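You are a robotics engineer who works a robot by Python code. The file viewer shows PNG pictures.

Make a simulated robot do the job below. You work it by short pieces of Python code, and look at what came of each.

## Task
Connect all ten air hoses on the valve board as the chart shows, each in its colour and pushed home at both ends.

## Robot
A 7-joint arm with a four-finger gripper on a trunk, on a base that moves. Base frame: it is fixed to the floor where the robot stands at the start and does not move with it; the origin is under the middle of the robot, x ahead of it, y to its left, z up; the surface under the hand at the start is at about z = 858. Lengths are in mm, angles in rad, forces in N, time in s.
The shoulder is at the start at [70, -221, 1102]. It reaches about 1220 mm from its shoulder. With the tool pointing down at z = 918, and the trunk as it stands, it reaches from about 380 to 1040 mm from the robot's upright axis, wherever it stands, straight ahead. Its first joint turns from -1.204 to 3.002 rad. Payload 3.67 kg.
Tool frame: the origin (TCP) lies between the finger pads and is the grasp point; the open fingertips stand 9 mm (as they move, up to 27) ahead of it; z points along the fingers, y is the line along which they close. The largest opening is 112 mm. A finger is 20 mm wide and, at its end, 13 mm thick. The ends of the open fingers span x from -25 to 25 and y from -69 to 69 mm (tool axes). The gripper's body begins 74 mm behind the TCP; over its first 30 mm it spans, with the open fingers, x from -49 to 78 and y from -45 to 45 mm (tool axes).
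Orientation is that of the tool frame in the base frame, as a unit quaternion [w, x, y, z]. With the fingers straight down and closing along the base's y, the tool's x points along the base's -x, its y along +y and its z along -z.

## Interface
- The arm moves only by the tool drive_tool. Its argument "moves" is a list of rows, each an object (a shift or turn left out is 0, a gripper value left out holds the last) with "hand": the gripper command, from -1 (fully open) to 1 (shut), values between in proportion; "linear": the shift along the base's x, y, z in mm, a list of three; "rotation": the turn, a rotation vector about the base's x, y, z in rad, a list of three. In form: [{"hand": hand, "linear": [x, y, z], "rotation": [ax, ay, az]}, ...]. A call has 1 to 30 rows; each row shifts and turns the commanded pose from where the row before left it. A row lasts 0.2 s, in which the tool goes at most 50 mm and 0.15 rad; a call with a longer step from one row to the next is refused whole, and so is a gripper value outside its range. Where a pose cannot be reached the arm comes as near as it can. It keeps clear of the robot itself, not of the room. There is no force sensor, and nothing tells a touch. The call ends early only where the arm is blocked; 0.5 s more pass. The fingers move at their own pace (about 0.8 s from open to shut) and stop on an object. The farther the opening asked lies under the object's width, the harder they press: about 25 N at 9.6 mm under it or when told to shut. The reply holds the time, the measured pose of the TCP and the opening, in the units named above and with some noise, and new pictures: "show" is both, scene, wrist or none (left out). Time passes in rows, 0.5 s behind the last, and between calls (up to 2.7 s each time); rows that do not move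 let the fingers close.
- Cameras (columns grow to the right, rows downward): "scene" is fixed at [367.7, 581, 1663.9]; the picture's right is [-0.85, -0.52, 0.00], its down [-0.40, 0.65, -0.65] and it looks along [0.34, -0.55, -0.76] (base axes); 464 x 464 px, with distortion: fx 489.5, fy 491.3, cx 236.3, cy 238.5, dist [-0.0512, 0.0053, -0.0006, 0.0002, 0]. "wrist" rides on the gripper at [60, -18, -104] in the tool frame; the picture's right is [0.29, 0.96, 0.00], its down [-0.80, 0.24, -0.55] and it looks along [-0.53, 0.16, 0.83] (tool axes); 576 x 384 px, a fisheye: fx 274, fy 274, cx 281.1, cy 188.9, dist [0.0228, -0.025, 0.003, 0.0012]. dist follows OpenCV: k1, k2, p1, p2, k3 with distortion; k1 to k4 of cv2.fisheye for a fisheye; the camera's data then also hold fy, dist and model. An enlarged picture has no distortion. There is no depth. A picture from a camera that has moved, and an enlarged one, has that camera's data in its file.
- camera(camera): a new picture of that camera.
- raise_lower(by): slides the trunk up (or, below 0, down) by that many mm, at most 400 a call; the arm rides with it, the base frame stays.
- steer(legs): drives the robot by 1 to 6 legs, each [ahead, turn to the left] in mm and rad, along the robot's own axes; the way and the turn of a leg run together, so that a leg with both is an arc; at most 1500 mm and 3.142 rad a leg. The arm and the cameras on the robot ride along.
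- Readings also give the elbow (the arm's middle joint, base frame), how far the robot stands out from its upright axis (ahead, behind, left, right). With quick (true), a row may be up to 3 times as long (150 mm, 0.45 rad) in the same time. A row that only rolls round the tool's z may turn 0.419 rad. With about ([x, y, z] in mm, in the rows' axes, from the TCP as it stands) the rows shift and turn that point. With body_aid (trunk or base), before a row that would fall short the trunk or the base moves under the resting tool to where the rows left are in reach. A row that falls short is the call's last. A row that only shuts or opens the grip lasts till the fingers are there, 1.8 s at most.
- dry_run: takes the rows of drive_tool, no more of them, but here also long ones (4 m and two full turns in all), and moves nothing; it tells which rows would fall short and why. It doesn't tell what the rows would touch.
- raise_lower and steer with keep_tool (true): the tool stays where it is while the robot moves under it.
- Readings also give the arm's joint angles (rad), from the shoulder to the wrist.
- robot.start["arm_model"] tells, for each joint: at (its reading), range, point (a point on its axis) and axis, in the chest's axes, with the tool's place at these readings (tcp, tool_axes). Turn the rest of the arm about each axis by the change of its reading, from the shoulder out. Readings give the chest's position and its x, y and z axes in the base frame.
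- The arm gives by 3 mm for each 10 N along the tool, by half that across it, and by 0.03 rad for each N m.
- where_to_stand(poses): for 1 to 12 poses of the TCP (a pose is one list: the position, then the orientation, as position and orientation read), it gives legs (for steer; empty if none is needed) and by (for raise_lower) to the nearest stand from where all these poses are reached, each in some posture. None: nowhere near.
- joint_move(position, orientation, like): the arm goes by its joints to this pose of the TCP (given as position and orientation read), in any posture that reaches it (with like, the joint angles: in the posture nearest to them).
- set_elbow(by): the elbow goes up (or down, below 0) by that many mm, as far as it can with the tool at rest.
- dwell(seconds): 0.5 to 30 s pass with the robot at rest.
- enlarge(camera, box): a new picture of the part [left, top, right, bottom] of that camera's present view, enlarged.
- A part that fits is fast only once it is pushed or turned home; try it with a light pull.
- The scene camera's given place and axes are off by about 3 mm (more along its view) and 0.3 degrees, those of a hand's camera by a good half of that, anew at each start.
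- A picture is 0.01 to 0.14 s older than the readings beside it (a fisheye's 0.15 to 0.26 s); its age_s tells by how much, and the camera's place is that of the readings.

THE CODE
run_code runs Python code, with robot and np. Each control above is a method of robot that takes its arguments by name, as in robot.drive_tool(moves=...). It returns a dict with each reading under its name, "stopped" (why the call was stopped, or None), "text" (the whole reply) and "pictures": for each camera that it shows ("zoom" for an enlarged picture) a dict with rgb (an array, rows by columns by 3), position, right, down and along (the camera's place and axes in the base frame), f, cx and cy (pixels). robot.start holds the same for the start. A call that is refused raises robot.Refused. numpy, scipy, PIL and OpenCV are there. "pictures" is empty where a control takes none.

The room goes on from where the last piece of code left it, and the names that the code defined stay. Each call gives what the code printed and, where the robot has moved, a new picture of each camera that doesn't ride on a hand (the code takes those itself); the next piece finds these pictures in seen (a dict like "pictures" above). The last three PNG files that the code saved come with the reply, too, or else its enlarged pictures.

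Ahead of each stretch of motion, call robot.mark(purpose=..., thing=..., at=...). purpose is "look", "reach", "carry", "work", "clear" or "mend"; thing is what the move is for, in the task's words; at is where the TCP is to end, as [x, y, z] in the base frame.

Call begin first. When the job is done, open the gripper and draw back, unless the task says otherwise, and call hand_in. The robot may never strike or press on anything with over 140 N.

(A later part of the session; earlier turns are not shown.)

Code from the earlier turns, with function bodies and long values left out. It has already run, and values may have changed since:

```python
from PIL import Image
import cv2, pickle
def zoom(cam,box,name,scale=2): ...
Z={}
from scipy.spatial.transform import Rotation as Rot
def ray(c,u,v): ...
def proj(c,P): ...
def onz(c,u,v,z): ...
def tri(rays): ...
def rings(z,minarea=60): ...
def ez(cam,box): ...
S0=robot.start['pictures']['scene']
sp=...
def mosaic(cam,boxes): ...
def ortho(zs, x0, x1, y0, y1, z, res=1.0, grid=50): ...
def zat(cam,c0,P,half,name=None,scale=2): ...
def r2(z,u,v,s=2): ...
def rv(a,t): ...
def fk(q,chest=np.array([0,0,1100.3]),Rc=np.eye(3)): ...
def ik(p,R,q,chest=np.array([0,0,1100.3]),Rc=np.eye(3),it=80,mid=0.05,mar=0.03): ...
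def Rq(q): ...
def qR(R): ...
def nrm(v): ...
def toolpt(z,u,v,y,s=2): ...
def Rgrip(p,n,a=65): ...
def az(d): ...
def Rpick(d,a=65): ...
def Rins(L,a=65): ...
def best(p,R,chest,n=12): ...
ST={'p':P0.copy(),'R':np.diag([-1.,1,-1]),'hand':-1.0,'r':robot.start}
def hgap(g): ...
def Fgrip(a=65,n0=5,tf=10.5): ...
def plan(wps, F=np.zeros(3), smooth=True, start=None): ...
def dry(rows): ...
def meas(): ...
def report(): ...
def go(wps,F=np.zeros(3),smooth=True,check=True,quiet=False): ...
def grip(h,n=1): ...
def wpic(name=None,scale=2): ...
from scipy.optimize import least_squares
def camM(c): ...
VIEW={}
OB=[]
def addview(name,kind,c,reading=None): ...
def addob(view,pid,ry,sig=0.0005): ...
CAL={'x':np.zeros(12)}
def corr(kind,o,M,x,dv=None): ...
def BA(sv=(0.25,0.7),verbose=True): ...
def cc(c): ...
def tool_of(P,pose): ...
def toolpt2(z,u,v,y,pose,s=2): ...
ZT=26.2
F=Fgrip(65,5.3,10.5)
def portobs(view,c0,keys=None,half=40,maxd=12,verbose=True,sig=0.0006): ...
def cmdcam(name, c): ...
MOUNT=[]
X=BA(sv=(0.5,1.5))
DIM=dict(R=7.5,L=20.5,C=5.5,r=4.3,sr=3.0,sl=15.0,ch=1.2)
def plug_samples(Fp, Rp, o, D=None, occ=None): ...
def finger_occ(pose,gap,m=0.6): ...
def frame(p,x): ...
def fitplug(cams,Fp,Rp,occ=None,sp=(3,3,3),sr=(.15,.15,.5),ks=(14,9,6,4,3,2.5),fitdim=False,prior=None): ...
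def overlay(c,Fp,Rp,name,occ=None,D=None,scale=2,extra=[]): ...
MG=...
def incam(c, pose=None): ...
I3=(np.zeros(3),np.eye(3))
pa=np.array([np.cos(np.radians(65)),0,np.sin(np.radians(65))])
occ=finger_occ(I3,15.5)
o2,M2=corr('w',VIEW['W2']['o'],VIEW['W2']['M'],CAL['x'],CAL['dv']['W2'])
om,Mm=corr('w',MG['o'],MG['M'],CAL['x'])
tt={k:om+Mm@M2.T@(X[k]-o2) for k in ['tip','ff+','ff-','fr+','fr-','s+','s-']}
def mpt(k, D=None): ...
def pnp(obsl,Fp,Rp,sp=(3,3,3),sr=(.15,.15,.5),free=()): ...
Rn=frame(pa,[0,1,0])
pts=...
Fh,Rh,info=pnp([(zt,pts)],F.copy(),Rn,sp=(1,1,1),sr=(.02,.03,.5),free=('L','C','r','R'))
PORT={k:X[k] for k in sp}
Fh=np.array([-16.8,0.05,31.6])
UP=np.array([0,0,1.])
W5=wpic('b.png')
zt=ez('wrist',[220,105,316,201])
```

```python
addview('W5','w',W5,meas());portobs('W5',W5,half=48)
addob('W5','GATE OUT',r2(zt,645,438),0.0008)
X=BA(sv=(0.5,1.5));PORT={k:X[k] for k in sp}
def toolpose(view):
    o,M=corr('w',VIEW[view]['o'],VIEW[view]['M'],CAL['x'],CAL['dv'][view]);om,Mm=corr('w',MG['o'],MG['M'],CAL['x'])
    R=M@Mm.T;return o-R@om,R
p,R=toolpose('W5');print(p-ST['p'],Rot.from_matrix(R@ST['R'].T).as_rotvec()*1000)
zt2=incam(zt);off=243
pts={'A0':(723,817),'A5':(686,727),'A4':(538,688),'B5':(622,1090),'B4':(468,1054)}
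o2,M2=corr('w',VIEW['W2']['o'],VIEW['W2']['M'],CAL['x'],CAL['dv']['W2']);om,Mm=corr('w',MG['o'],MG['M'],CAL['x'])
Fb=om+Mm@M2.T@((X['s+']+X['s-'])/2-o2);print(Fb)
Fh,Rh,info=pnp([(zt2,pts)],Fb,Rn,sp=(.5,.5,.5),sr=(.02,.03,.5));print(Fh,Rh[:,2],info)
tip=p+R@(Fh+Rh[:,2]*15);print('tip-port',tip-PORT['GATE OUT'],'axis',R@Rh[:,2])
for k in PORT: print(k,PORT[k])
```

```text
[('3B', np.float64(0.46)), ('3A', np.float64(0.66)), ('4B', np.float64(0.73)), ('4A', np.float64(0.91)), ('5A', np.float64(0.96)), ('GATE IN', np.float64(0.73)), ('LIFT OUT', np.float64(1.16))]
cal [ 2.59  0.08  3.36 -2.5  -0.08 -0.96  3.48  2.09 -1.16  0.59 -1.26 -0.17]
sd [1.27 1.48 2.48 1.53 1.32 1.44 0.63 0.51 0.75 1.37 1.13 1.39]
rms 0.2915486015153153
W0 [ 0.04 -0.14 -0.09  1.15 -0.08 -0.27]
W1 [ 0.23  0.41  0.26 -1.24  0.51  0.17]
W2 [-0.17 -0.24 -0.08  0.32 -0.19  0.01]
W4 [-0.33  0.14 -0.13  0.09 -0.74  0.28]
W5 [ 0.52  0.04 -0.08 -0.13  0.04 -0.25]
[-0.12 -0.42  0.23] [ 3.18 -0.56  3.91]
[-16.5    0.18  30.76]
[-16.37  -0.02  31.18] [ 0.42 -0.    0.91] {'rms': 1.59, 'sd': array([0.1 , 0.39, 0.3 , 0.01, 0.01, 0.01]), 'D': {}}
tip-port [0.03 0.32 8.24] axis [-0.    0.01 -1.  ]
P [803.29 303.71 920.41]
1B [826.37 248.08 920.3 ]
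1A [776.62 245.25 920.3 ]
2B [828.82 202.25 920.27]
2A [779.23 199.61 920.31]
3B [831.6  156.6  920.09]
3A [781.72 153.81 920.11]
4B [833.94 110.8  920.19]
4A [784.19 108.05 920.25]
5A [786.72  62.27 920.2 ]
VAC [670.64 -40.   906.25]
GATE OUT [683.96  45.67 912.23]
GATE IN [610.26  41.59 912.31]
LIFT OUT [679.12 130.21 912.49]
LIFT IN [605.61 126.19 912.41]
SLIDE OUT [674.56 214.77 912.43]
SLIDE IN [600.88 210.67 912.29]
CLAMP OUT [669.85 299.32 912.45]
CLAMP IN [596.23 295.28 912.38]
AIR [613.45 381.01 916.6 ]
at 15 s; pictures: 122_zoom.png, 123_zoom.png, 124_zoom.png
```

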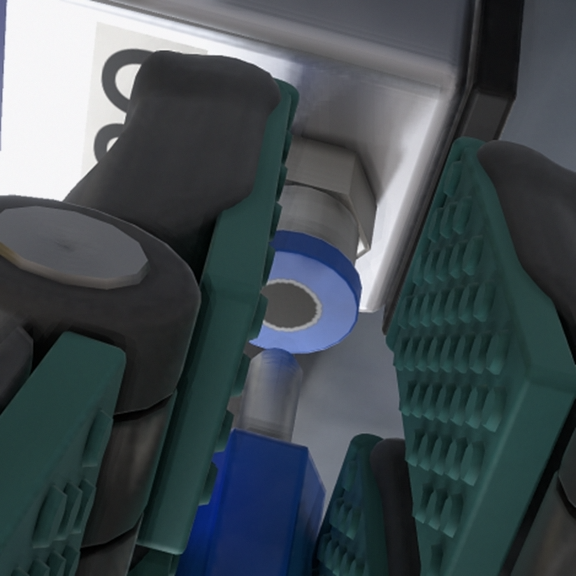

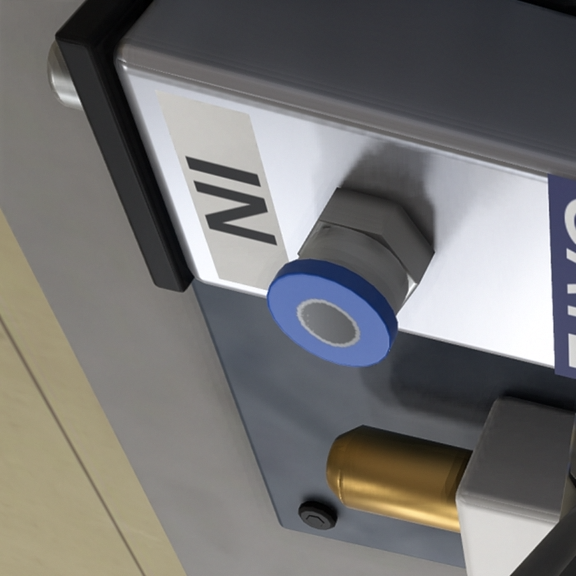

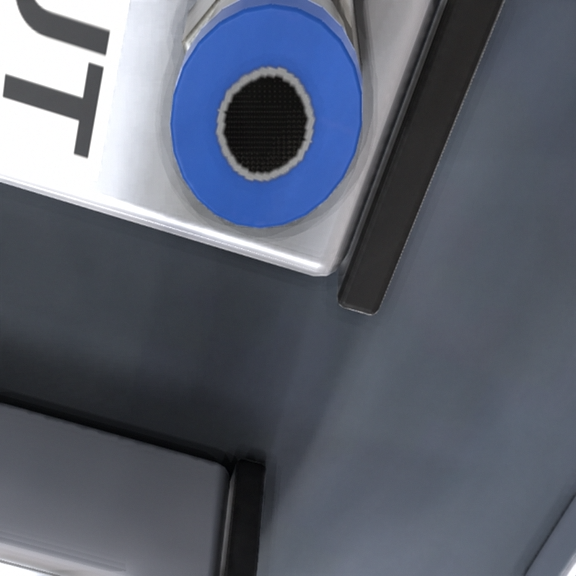

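```python
def Fnow(): return ST['p']+ST['R']@Fh
robot.mark(purpose='work',thing='push blue hose into GATE OUT',at=(ST['p']-UP*25).tolist())
f0=Fnow()+[0,-0.3,0]
go([(f0-UP*19,None,None,5)],Fh)
W6=wpic();addview('W6','w',W6,meas());portobs('W6',W6,half=48)
zt=ez('wrist',[220,115,316,211]);Image.fromarray(zt['rgb']).resize((1152,1152),Image.LANCZOS).save('a.png')
def resect(view):
    ob=[o for o in OB if o[0]==view and o[1] in PORT];D=np.array([o[2] for o in ob]);Pp=np.array([PORT[o[1]] for o in ob]);sg=np.array([o[3] for o in ob])
    def res(dv):
        o,M=corr('w',VIEW[view]['o'],VIEW[view]['M'],CAL['x'],dv);q=(Pp-o)@M;q/=np.linalg.norm(q,axis=1)[:,None]
        return np.r_[(np.cross(q,D)/sg[:,None]).ravel(),dv/np.r_[.7,.7,.7,2,2,2]]
    s=least_squares(res,np.zeros(6),loss='soft_l1',f_scale=2) if ob else None
    CAL['dv'][view]=s.x if ob else np.zeros(6);return toolpose(view)
p,R=resect('W6');print(p-ST['p'],Rot.from_matrix(R@ST['R'].T).as_rotvec()*1000,'F-port',p+R@Fh-PORT['GATE OUT'])
```

```text
6 rows
t 16.2 pos [683.9  74.6 941.1] err [-0.14  0.63  3.42] rot err mrad [0.22 3.07 0.77] gap 15.5 q [ 2.43 -0.25  0.55  1.66 -0.61 -1.11  2.54] chest [-0.1, 0.7, 1100.4] stop None
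[('3A', np.float64(1.24)), ('4B', np.float64(1.52)), ('4A', np.float64(1.23)), ('5A', np.float64(1.29)), ('LIFT OUT', np.float64(0.36))]
[-0.43  0.63  4.55] [ 0.3  -0.16  2.45] F-port [-0.3   0.94  8.65]
at 16 s; pictures: scene, a.png
```

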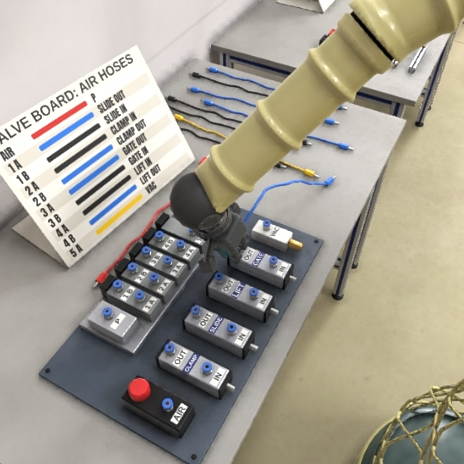

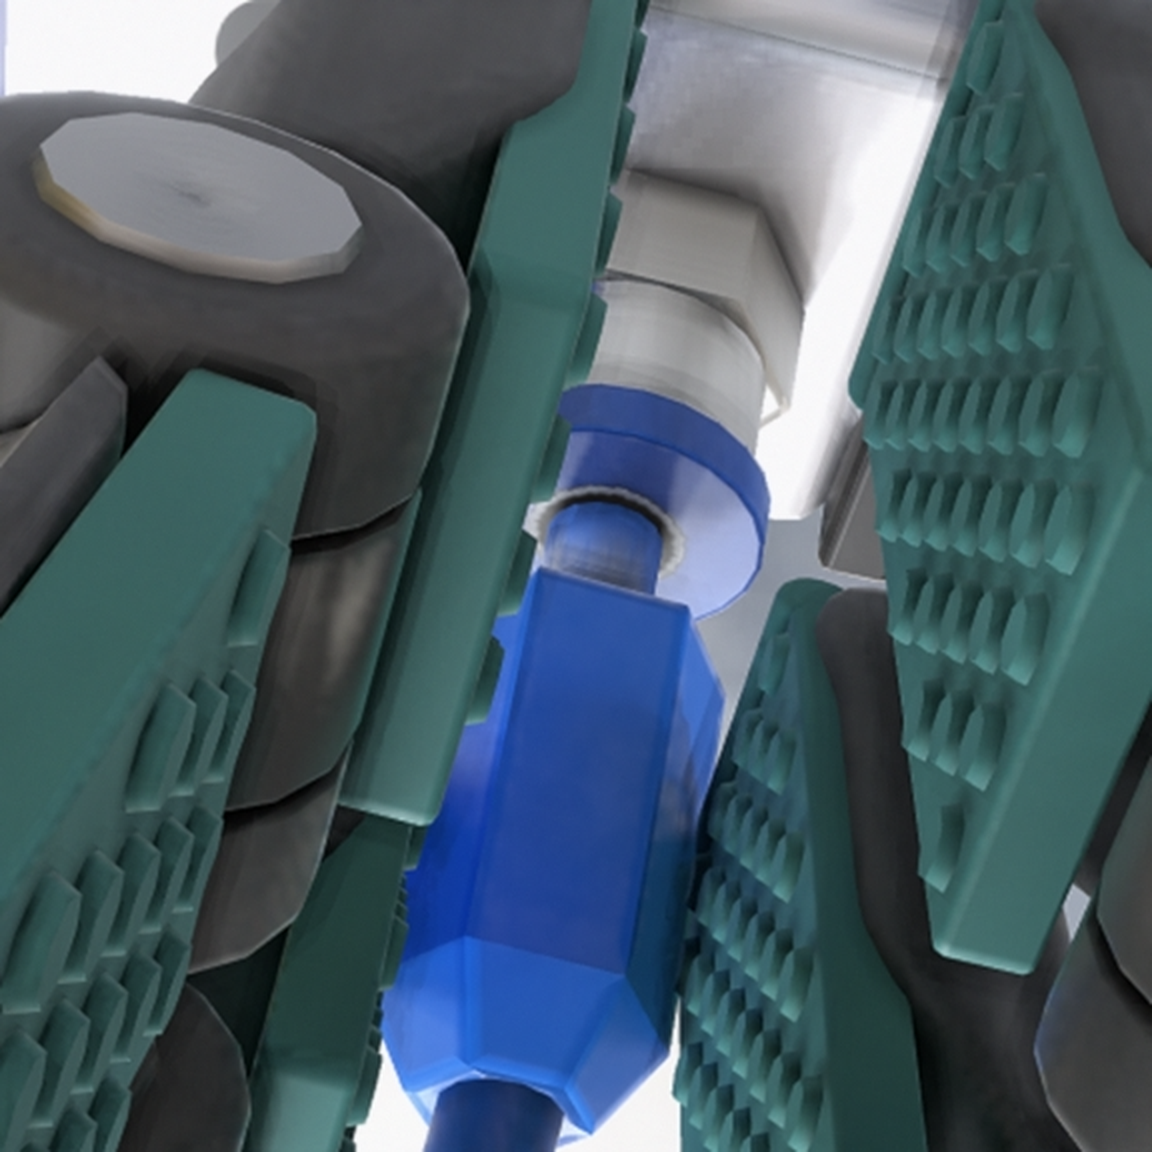

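```python
VN=[6]
def look(port,name='a.png',box=[220,115,316,211],keys=None):
    VN[0]+=1;v='W%d'%VN[0];c=wpic();addview(v,'w',c,meas());cmdcam(v,c);portobs(v,c,keys=keys or [k for k in PORT if k!=port],half=48)
    z=ez('wrist',box);Image.fromarray(z['rgb']).resize((1152,1152),Image.LANCZOS).save(name)
    p,R=resect(v);print(v,'off cmd',p-ST['p'],Rot.from_matrix(R@ST['R'].T).as_rotvec()*1000,'F-port',p+R@Fh-PORT[port])
    return v,z,(p,R)
go([(Fnow()-UP*11,None,None,4)],Fh)
v,zt,pose=look('GATE OUT')
```

```text
5 rows
t 17.3 pos [683.2  74.7 933.3] err [-0.84  0.73  6.62] rot err mrad [-10.06  -1.07   1.69] gap 15.5 q [ 2.43 -0.26  0.55  1.66 -0.61 -1.11  2.55] chest [-0.5, -0.2, 1101.1] stop None
[('3A', np.float64(0.27)), ('4B', np.float64(0.35)), ('4A', np.float64(0.44)), ('5A', np.float64(0.56)), ('GATE IN', np.float64(0.6)), ('LIFT OUT', np.float64(0.75))]
W7 off cmd [-0.46  0.85  7.57] [-8.57 -3.01  1.81] F-port [-0.29  0.97  0.91]
at 17 s; pictures: scene, a.png
```

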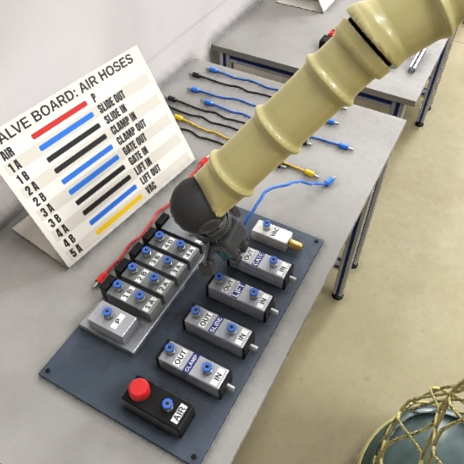

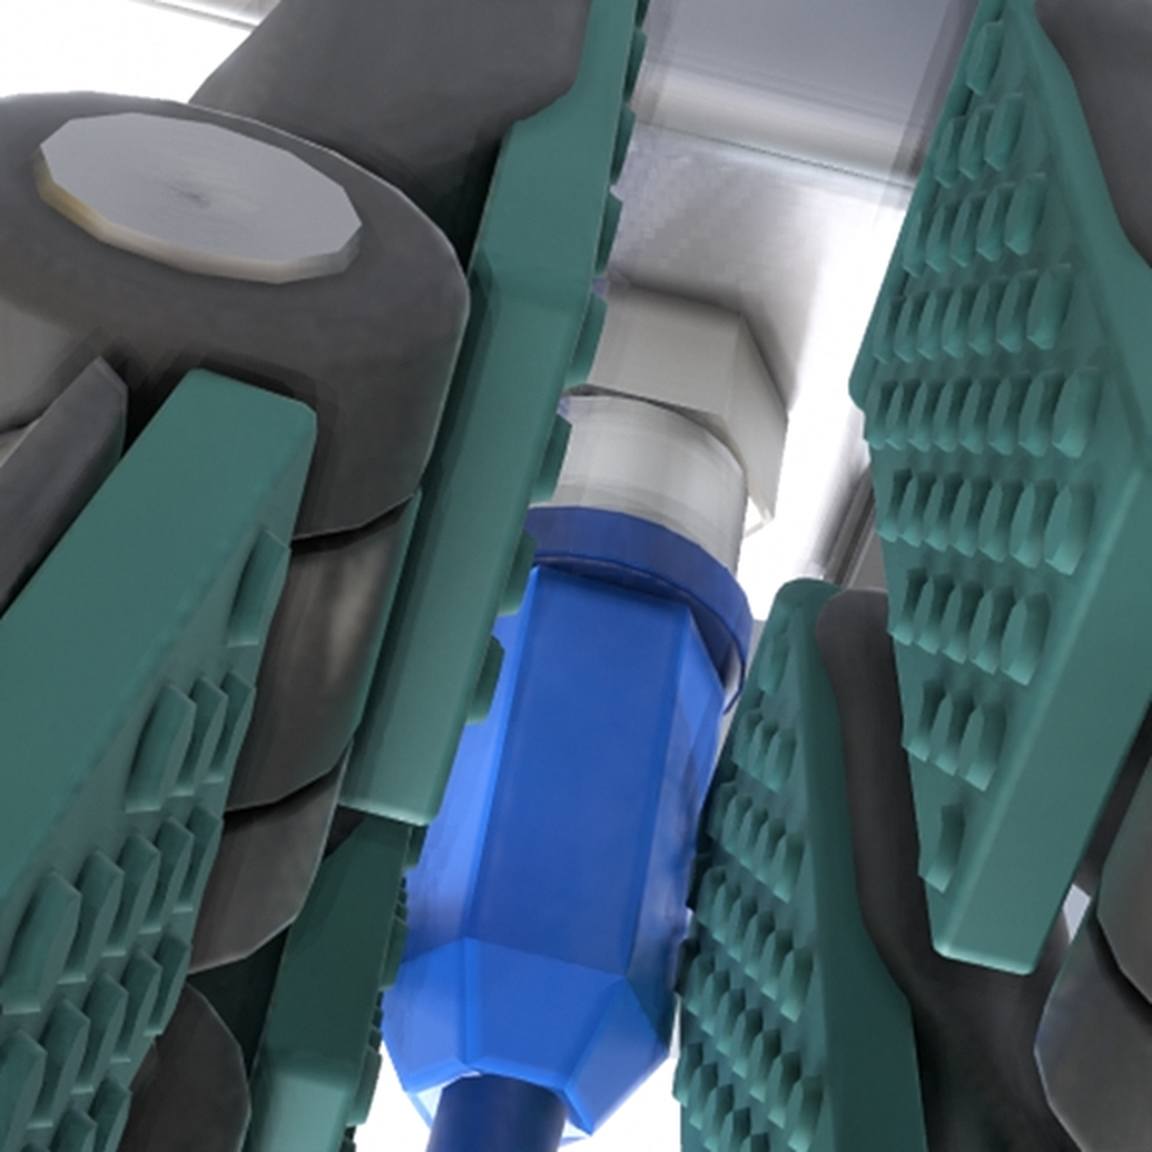

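```python
go([(Fnow()-UP*3,None,None,3)],Fh)
v,zt,pose=look('GATE OUT')
```

```text
1 rows
t 17.9 pos [683.7  75.1 933.5] err [-0.34  1.13  9.82] rot err mrad [-20.02  -8.28   1.84] gap 15.5 q [ 2.42 -0.26  0.55  1.66 -0.63 -1.11  2.56] chest [-0.7, -0.2, 1101.2] stop None
[('3A', np.float64(1.34)), ('4B', np.float64(1.46)), ('4A', np.float64(1.35)), ('5A', np.float64(1.37)), ('LIFT OUT', np.float64(0.77)), ('LIFT IN', np.float64(1.01))]
W8 off cmd [-0.6   1.07 10.07] [-17.06 -10.66   1.83] F-port [-0.26  1.    0.65]
at 18 s; pictures: scene, a.png
```

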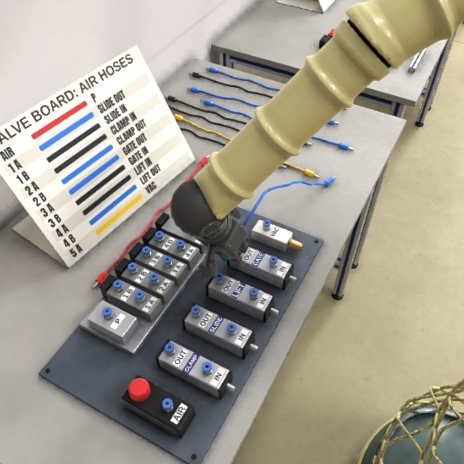

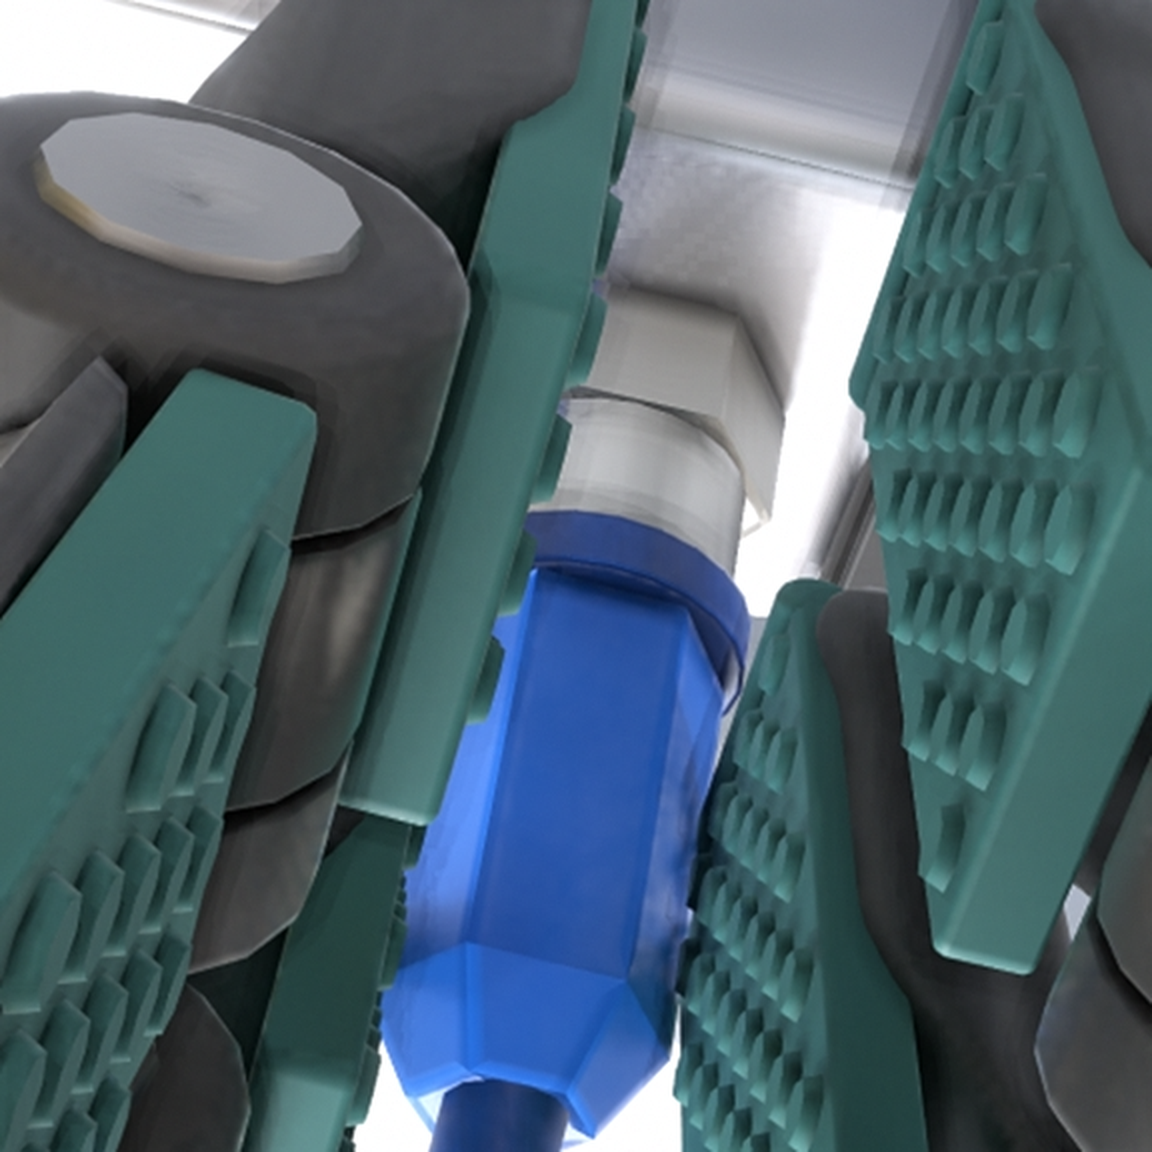

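```python
p,R=toolpose('W7');print('port in tool',R.T@(PORT['GATE OUT']-p))
go([(Fnow()+UP*14.5,None,None,7)],Fh)
v,zt,pose=look('GATE OUT');print('port in tool',pose[1].T@(PORT['GATE OUT']-pose[0]))
Z['c']=zat('scene',S0,[630,-270,880],40,'c.png')
```

```text
port in tool [-16.85   0.26  32.42]
5 rows
t 19.4 pos [684.5  74.6 936.2] err [ 0.46  0.63 -1.98] rot err mrad [13.26 -5.98  5.67] gap 15.5 q [ 2.43 -0.24  0.55  1.68 -0.62 -1.09  2.55] chest [0.8, 1.3, 1101.4] stop None
[('3A', np.float64(1.24)), ('4B', np.float64(1.33)), ('4A', np.float64(1.35)), ('5A', np.float64(1.37)), ('LIFT OUT', np.float64(1.38))]
W9 off cmd [-0.6   0.19 -4.2 ] [13.18 -4.99  3.28] F-port [-0.34  0.77  0.03]
port in tool [-17.05   0.32  31.53]
at 19 s; pictures: scene, a.png, c.png
```

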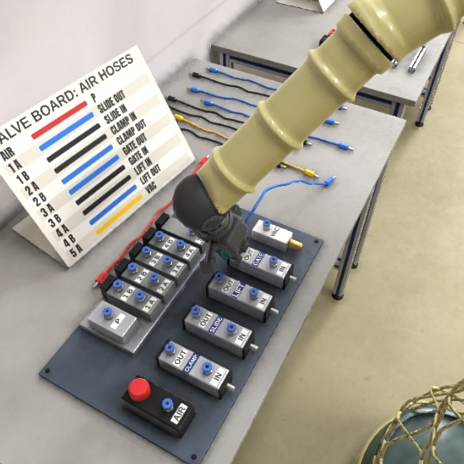

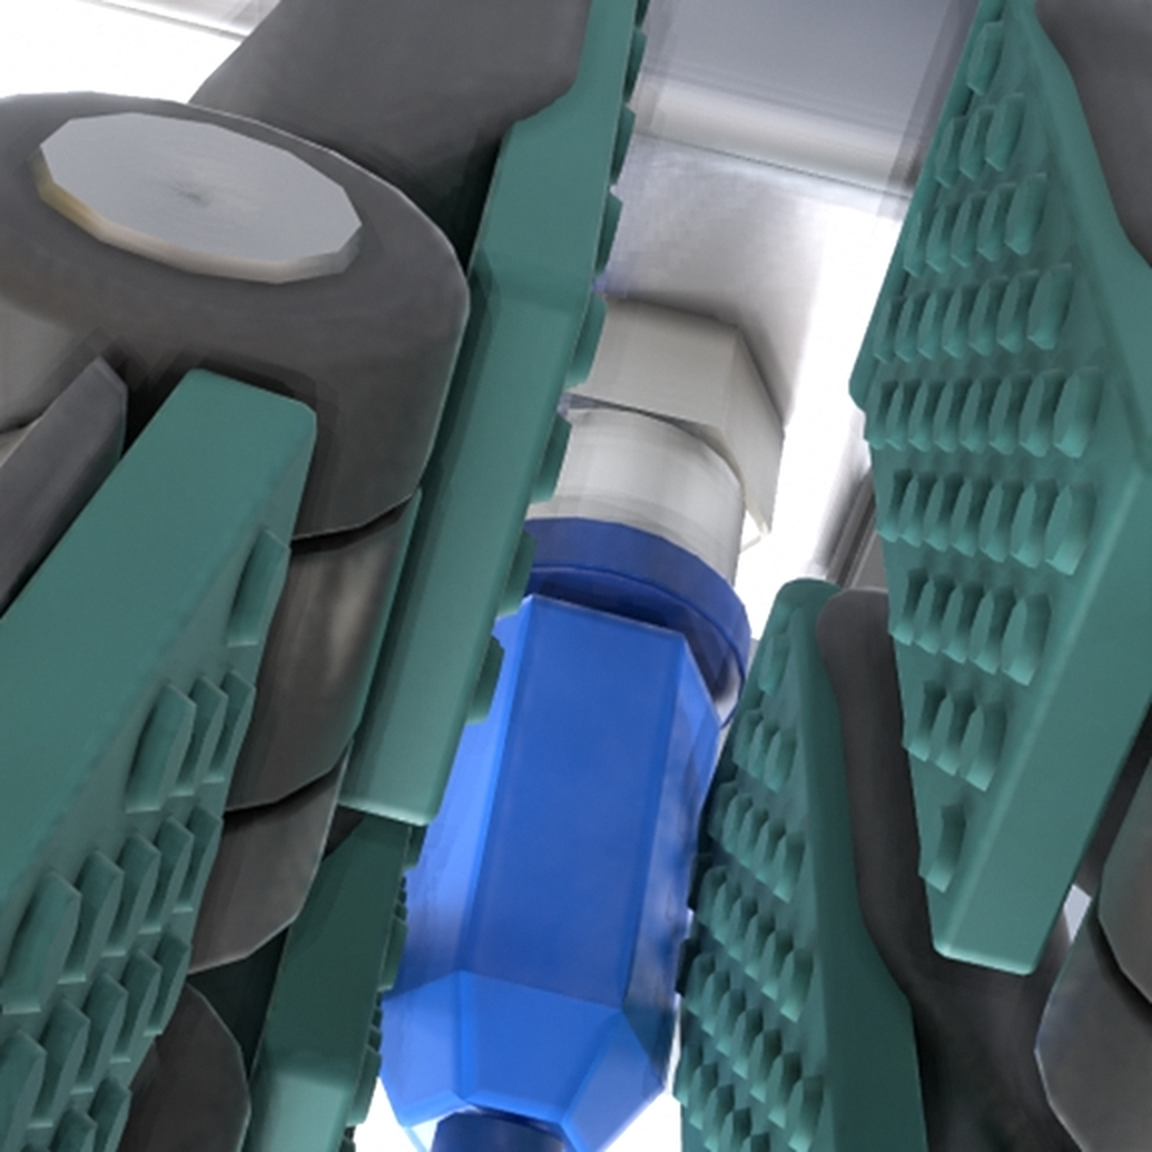

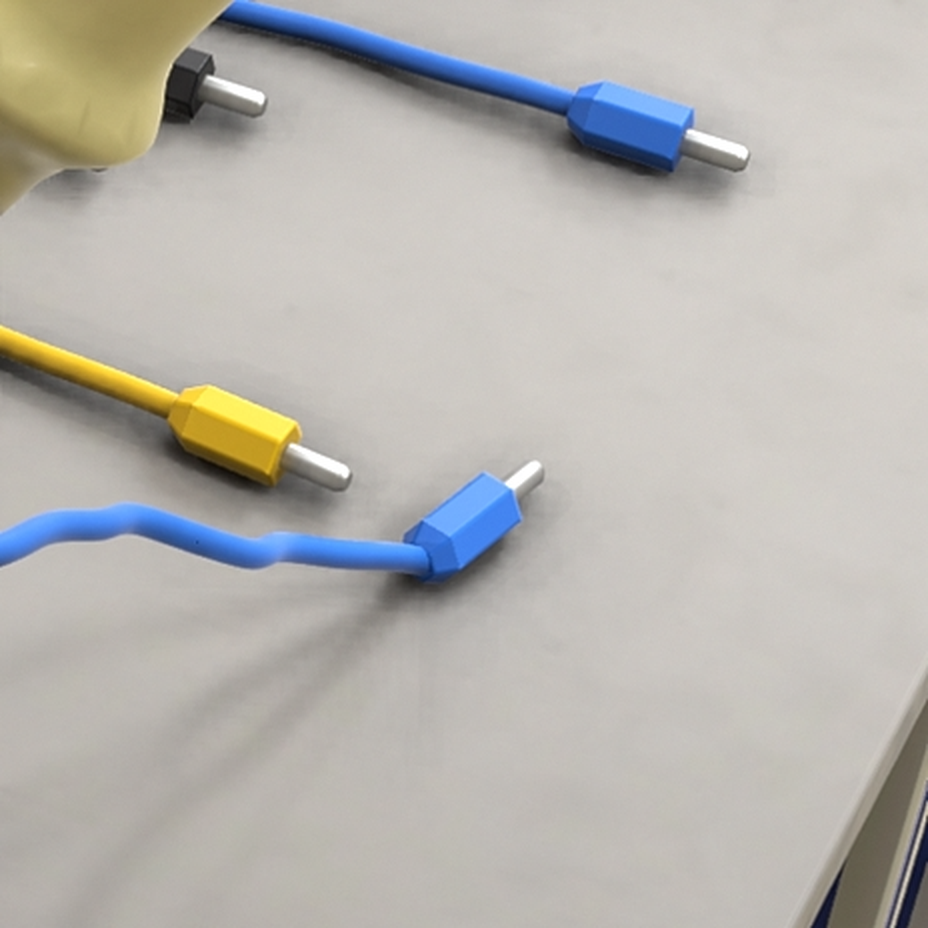

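```python
go([(Fnow()-UP*5,None,None,7)],Fh)
v,zt,pose=look('GATE OUT');print('port in tool',pose[1].T@(PORT['GATE OUT']-pose[0]))
Z['c']=zoom('scene',[220,140,360,280],'c.png')
```

```text
1 rows
t 19.8 pos [684.5  74.8 936. ] err [0.46 0.83 2.82] rot err mrad [ 4.67 -6.29  4.29] gap 15.5 q [ 2.43 -0.25  0.55  1.67 -0.62 -1.09  2.56] chest [0.5, 0.4, 1103.4] stop None
[('3A', np.float64(1.72)), ('4B', np.float64(1.22)), ('4A', np.float64(1.48)), ('5A', np.float64(1.3)), ('LIFT OUT', np.float64(1.82)), ('LIFT IN', np.float64(1.59))]
W10 off cmd [-0.65  0.25  1.32] [ 9.02 -6.72  2.94] F-port [-0.37  0.74  0.67]
port in tool [-16.76   0.34  32.11]
at 20 s; pictures: scene, a.png, c.png
```

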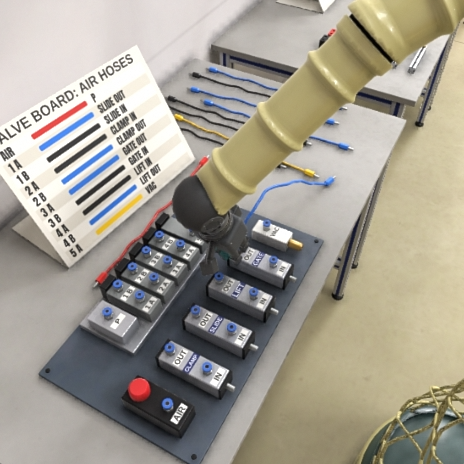

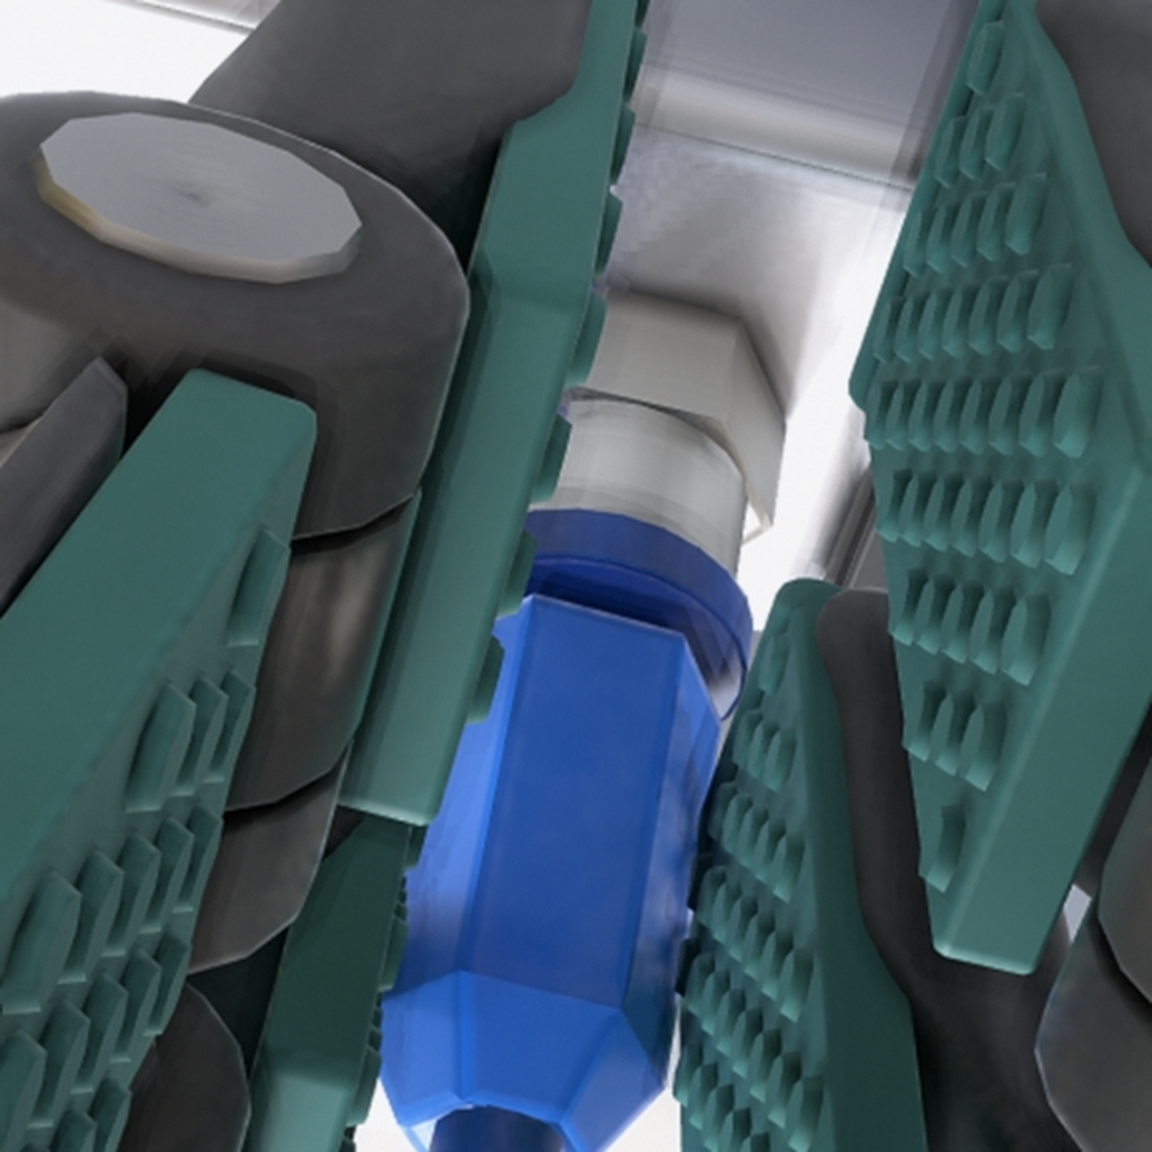

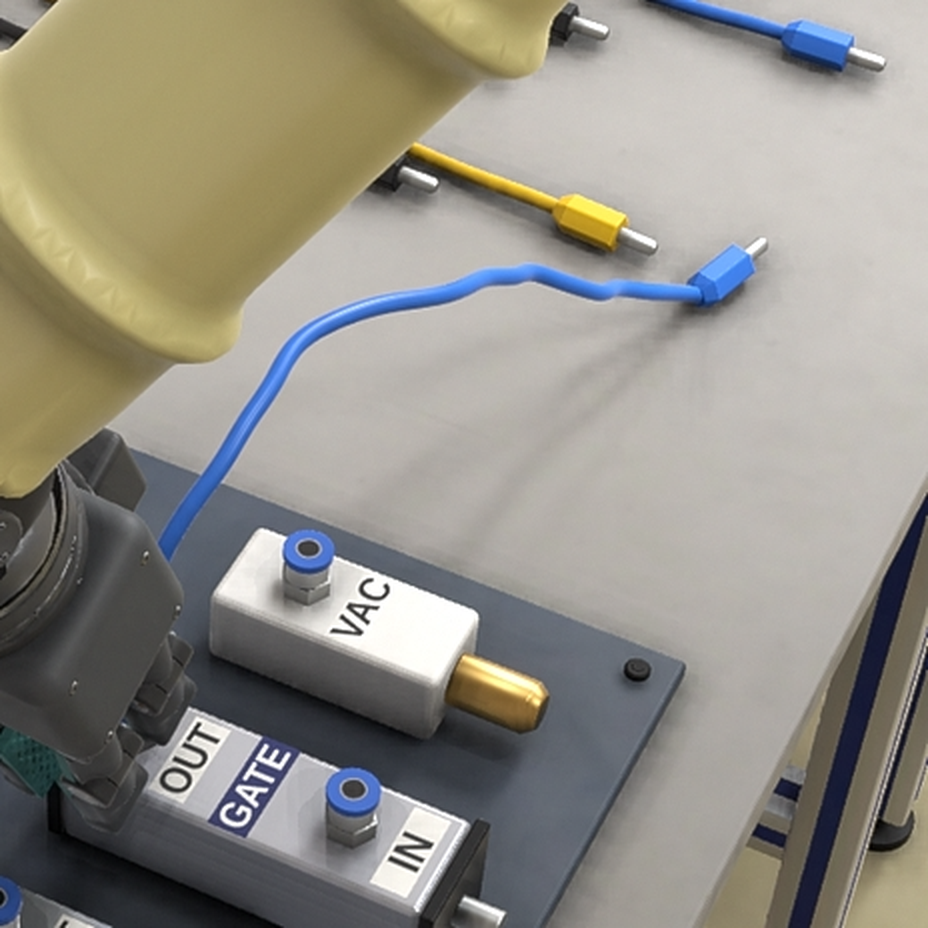

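```python
go([(Fnow()-UP*7.5,None,None,4)],Fh)
v,zt,pose=look('GATE OUT');print('port in tool',pose[1].T@(PORT['GATE OUT']-pose[0]))
```

```text
4 rows
t 20.8 pos [683.8  75.3 932.5] err [-0.24  1.33  6.82] rot err mrad [-7.3  -7.21  0.15] gap 15.5 q [ 2.43 -0.26  0.55  1.67 -0.62 -1.1   2.56] chest [-0.3, 0.2, 1102.1] stop None
[('3A', np.float64(0.7)), ('4B', np.float64(0.58)), ('4A', np.float64(0.53)), ('5A', np.float64(0.46)), ('GATE IN', np.float64(0.94)), ('LIFT OUT', np.float64(1.0))]
W11 off cmd [-0.59  0.67  6.89] [-4.84 -8.79  1.29] F-port [-0.31  0.86 -0.87]
port in tool [-17.52   0.3   30.77]
at 21 s; pictures: scene, a.png
```

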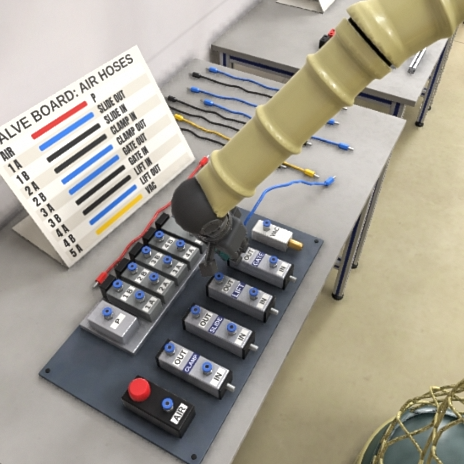

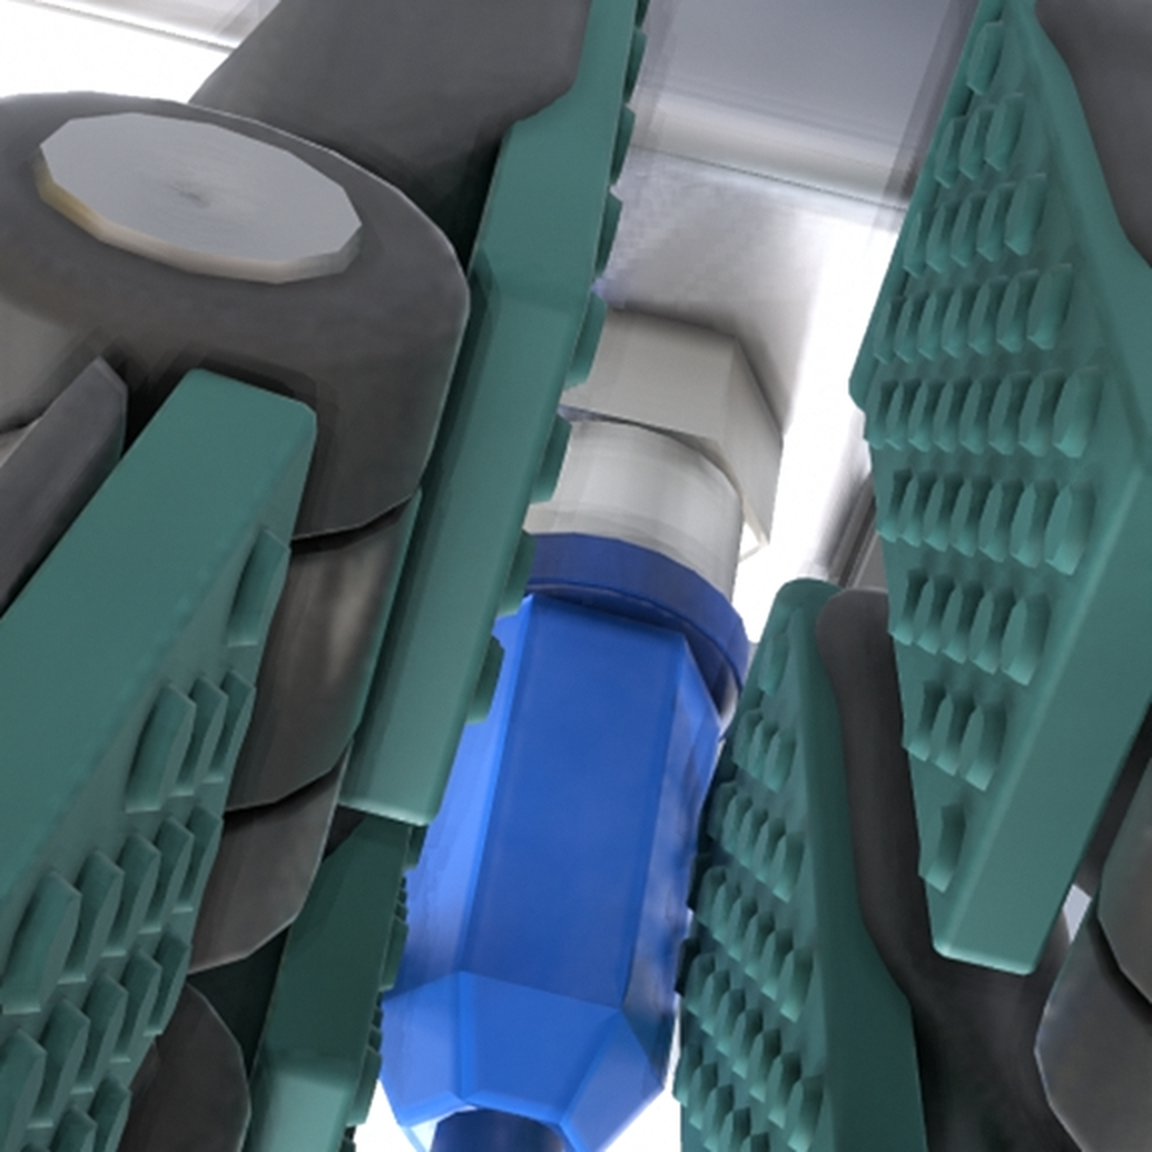

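```python
robot.mark(purpose='clear',thing='blue hose at GATE OUT',at=[690,130,1100])
f=Fnow()
go([(f+UP*4.5,None,hgap(15),5),(f+UP*5,None,hgap(30),.3)],Fh,smooth=False,quiet=True)
f=Fnow()
go([(f+[0,30,30],None,hgap(34),25),(f+[0,60,150],None,hgap(50),45)],Fh)
W12=wpic('a.png');Z['c']=zoom('scene',[200,130,360,290],'c.png')
```

```text
7 rows
t 23.9 pos [ 683.   132.6 1081. ] err [-1.04 -1.37  0.32] rot err mrad [-2.85 -4.91  3.99] gap 49.8 q [ 2.52 -0.21  0.7   1.51 -0.58 -1.38  2.52] chest [-0.2, 0.0, 1101.5] stop None
at 24 s; pictures: scene, a.png, c.png
```

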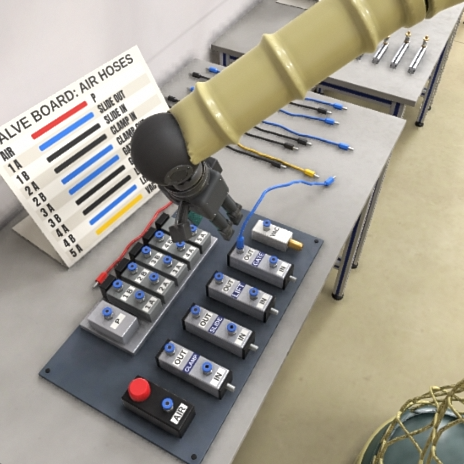

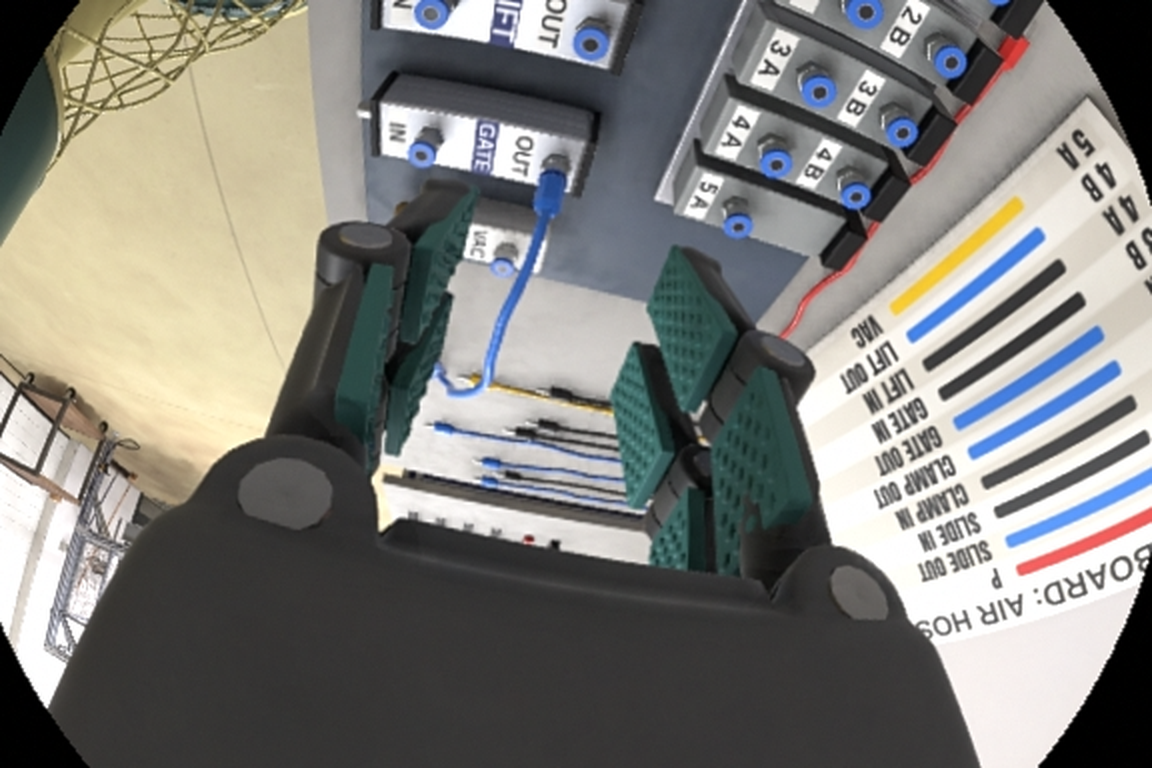

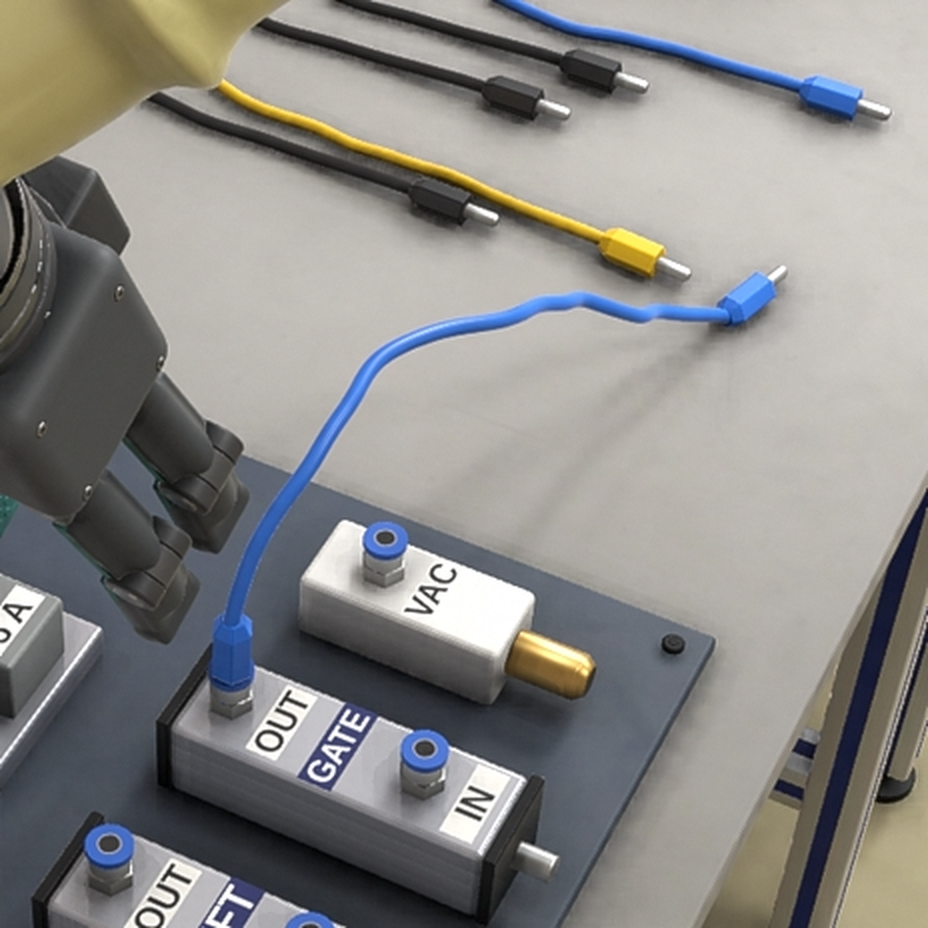

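```python
addview('W12','w',W12,meas());portobs('W12',W12,keys=[k for k in PORT if k!='GATE OUT'],half=48);cmdcam('W12',W12)
X=BA(sv=(0.5,1.5));PORT={k:X[k] for k in sp}
zs=cc(Z['c']);wc=cc(W12)
sp_=[(233,620),(250,560),(285,500),(320,450),(352,398),(385,355),(440,331),(500,320),(545,303),(580,299),(620,310),(650,313),(690,314),(727,318)]
wp_=np.array([(546,215),(537,245),(520,285),(503,320),(493,355),(487,382),(478,391),(455,393),(445,384),(437,368)],float)
ws=np.concatenate([np.linspace(wp_[i],wp_[i+1],20) for i in range(len(wp_)-1)])
for uv in sp_:
    r1=r2(zs,*uv);c=[tri([r1,r2(wc,*q)]) for q in ws];e=np.array([k[1][0] for k in c])
    print(uv,[(c[i][0].round(),round(e[i],1)) for i in range(len(e)) if e[i]<2 and e[i]<=e[max(i-1,0)] and e[i]<e[min(i+1,len(e)-1)]+1e-9][:2])
Z['f']=zat('scene',S0,[610,-270,860],39,'c.png')
print(np.array(MOUNT))
```

```text
[('2B', np.float64(0.47)), ('3B', np.float64(0.59)), ('3A', np.float64(0.3)), ('4B', np.float64(0.42)), ('4A', np.float64(0.36)), ('5A', np.float64(0.34)), ('VAC', np.float64(0.48)), ('GATE IN', np.float64(0.37)), ('LIFT OUT', np.float64(0.13))]
cal [ 2.22  0.48  2.62 -2.02  0.46 -0.95  3.29  2.4  -1.42  0.98 -0.91 -0.03]
sd [1.2  1.42 2.   1.45 1.24 1.27 0.58 0.44 0.64 1.26 0.99 1.18]
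rms 0.31105757630119224
W7 [-0.51 -0.14  0.3   1.22 -0.66 -0.22]
W8 [-0.06  0.89 -0.34 -0.77  0.33  0.44]
W9 [ 0.74 -1.34 -0.25 -0.02 -0.13  1.01]
W10 [ 1.18  1.36  0.83  1.73  1.22 -2.06]
W11 [-0.63 -0.71 -0.31  0.2   0.79  0.13]
W12 [ 0.02 -0.02  0.03  0.32  0.55  0.59]
(233, 620) [(array([683.,  45., 938.]), np.float64(0.4))]
(250, 560) [(array([682.,  37., 962.]), np.float64(0.1))]
(285, 500) [(array([678.,  21., 978.]), np.float64(0.0))]
(320, 450) [(array([676.,   2., 986.]), np.float64(0.0)), (array([ 652.,   48., 1041.]), np.float64(1.8))]
(352, 398) [(array([677., -22., 987.]), np.float64(1.6)), (array([676., -19., 992.]), np.float64(0.0))]
(385, 355) [(array([677., -44., 991.]), np.float64(0.3)), (array([676., -41., 994.]), np.float64(0.0))]
(440, 331) [(array([679., -89., 964.]), np.float64(0.2)), (array([678., -87., 968.]), np.float64(0.0))]
(500, 320) [(array([ 681., -146.,  923.]), np.float64(0.2)), (array([659., -96., 975.]), np.float64(0.1))]
(545, 303) [(array([ 682., -191.,  896.]), np.float64(0.1)), (array([ 658., -132.,  955.]), np.float64(0.4))]
(580, 299) [(array([ 684., -232.,  865.]), np.float64(0.1)), (array([ 654., -155.,  940.]), np.float64(0.1))]
(620, 310) [(array([ 686., -286.,  814.]), np.float64(0.3)), (array([ 686., -286.,  814.]), np.float64(0.3))]
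(650, 313) [(array([ 687., -329.,  777.]), np.float64(0.1)), (array([ 640., -197.,  907.]), np.float64(0.2))]
(690, 314) [(array([ 690., -392.,  726.]), np.float64(0.4)), (array([ 635., -227.,  884.]), np.float64(0.2))]
(727, 318) [(array([ 693., -463.,  664.]), np.float64(0.1)), (array([ 630., -257.,  863.]), np.float64(1.9))]
[[  60.87  -18.9  -105.31    5.25    3.     -3.76]
 [  58.96  -19.54 -104.09    5.08    4.23   -2.51]
 [  58.96  -18.64 -110.49   -9.61   -0.11   -1.54]
 [  59.28  -19.94 -110.97  -17.16    1.42    3.43]
 [  59.32  -19.94 -100.95   12.67    7.46    2.06]
 [  60.29  -21.34 -105.04    4.98    5.52    6.17]
 [  57.96  -18.74 -109.8    -5.98    1.58    3.67]
 [  59.87  -20.04 -103.08   -0.82    2.03    1.34]]
at 24 s; pictures: c.png
```

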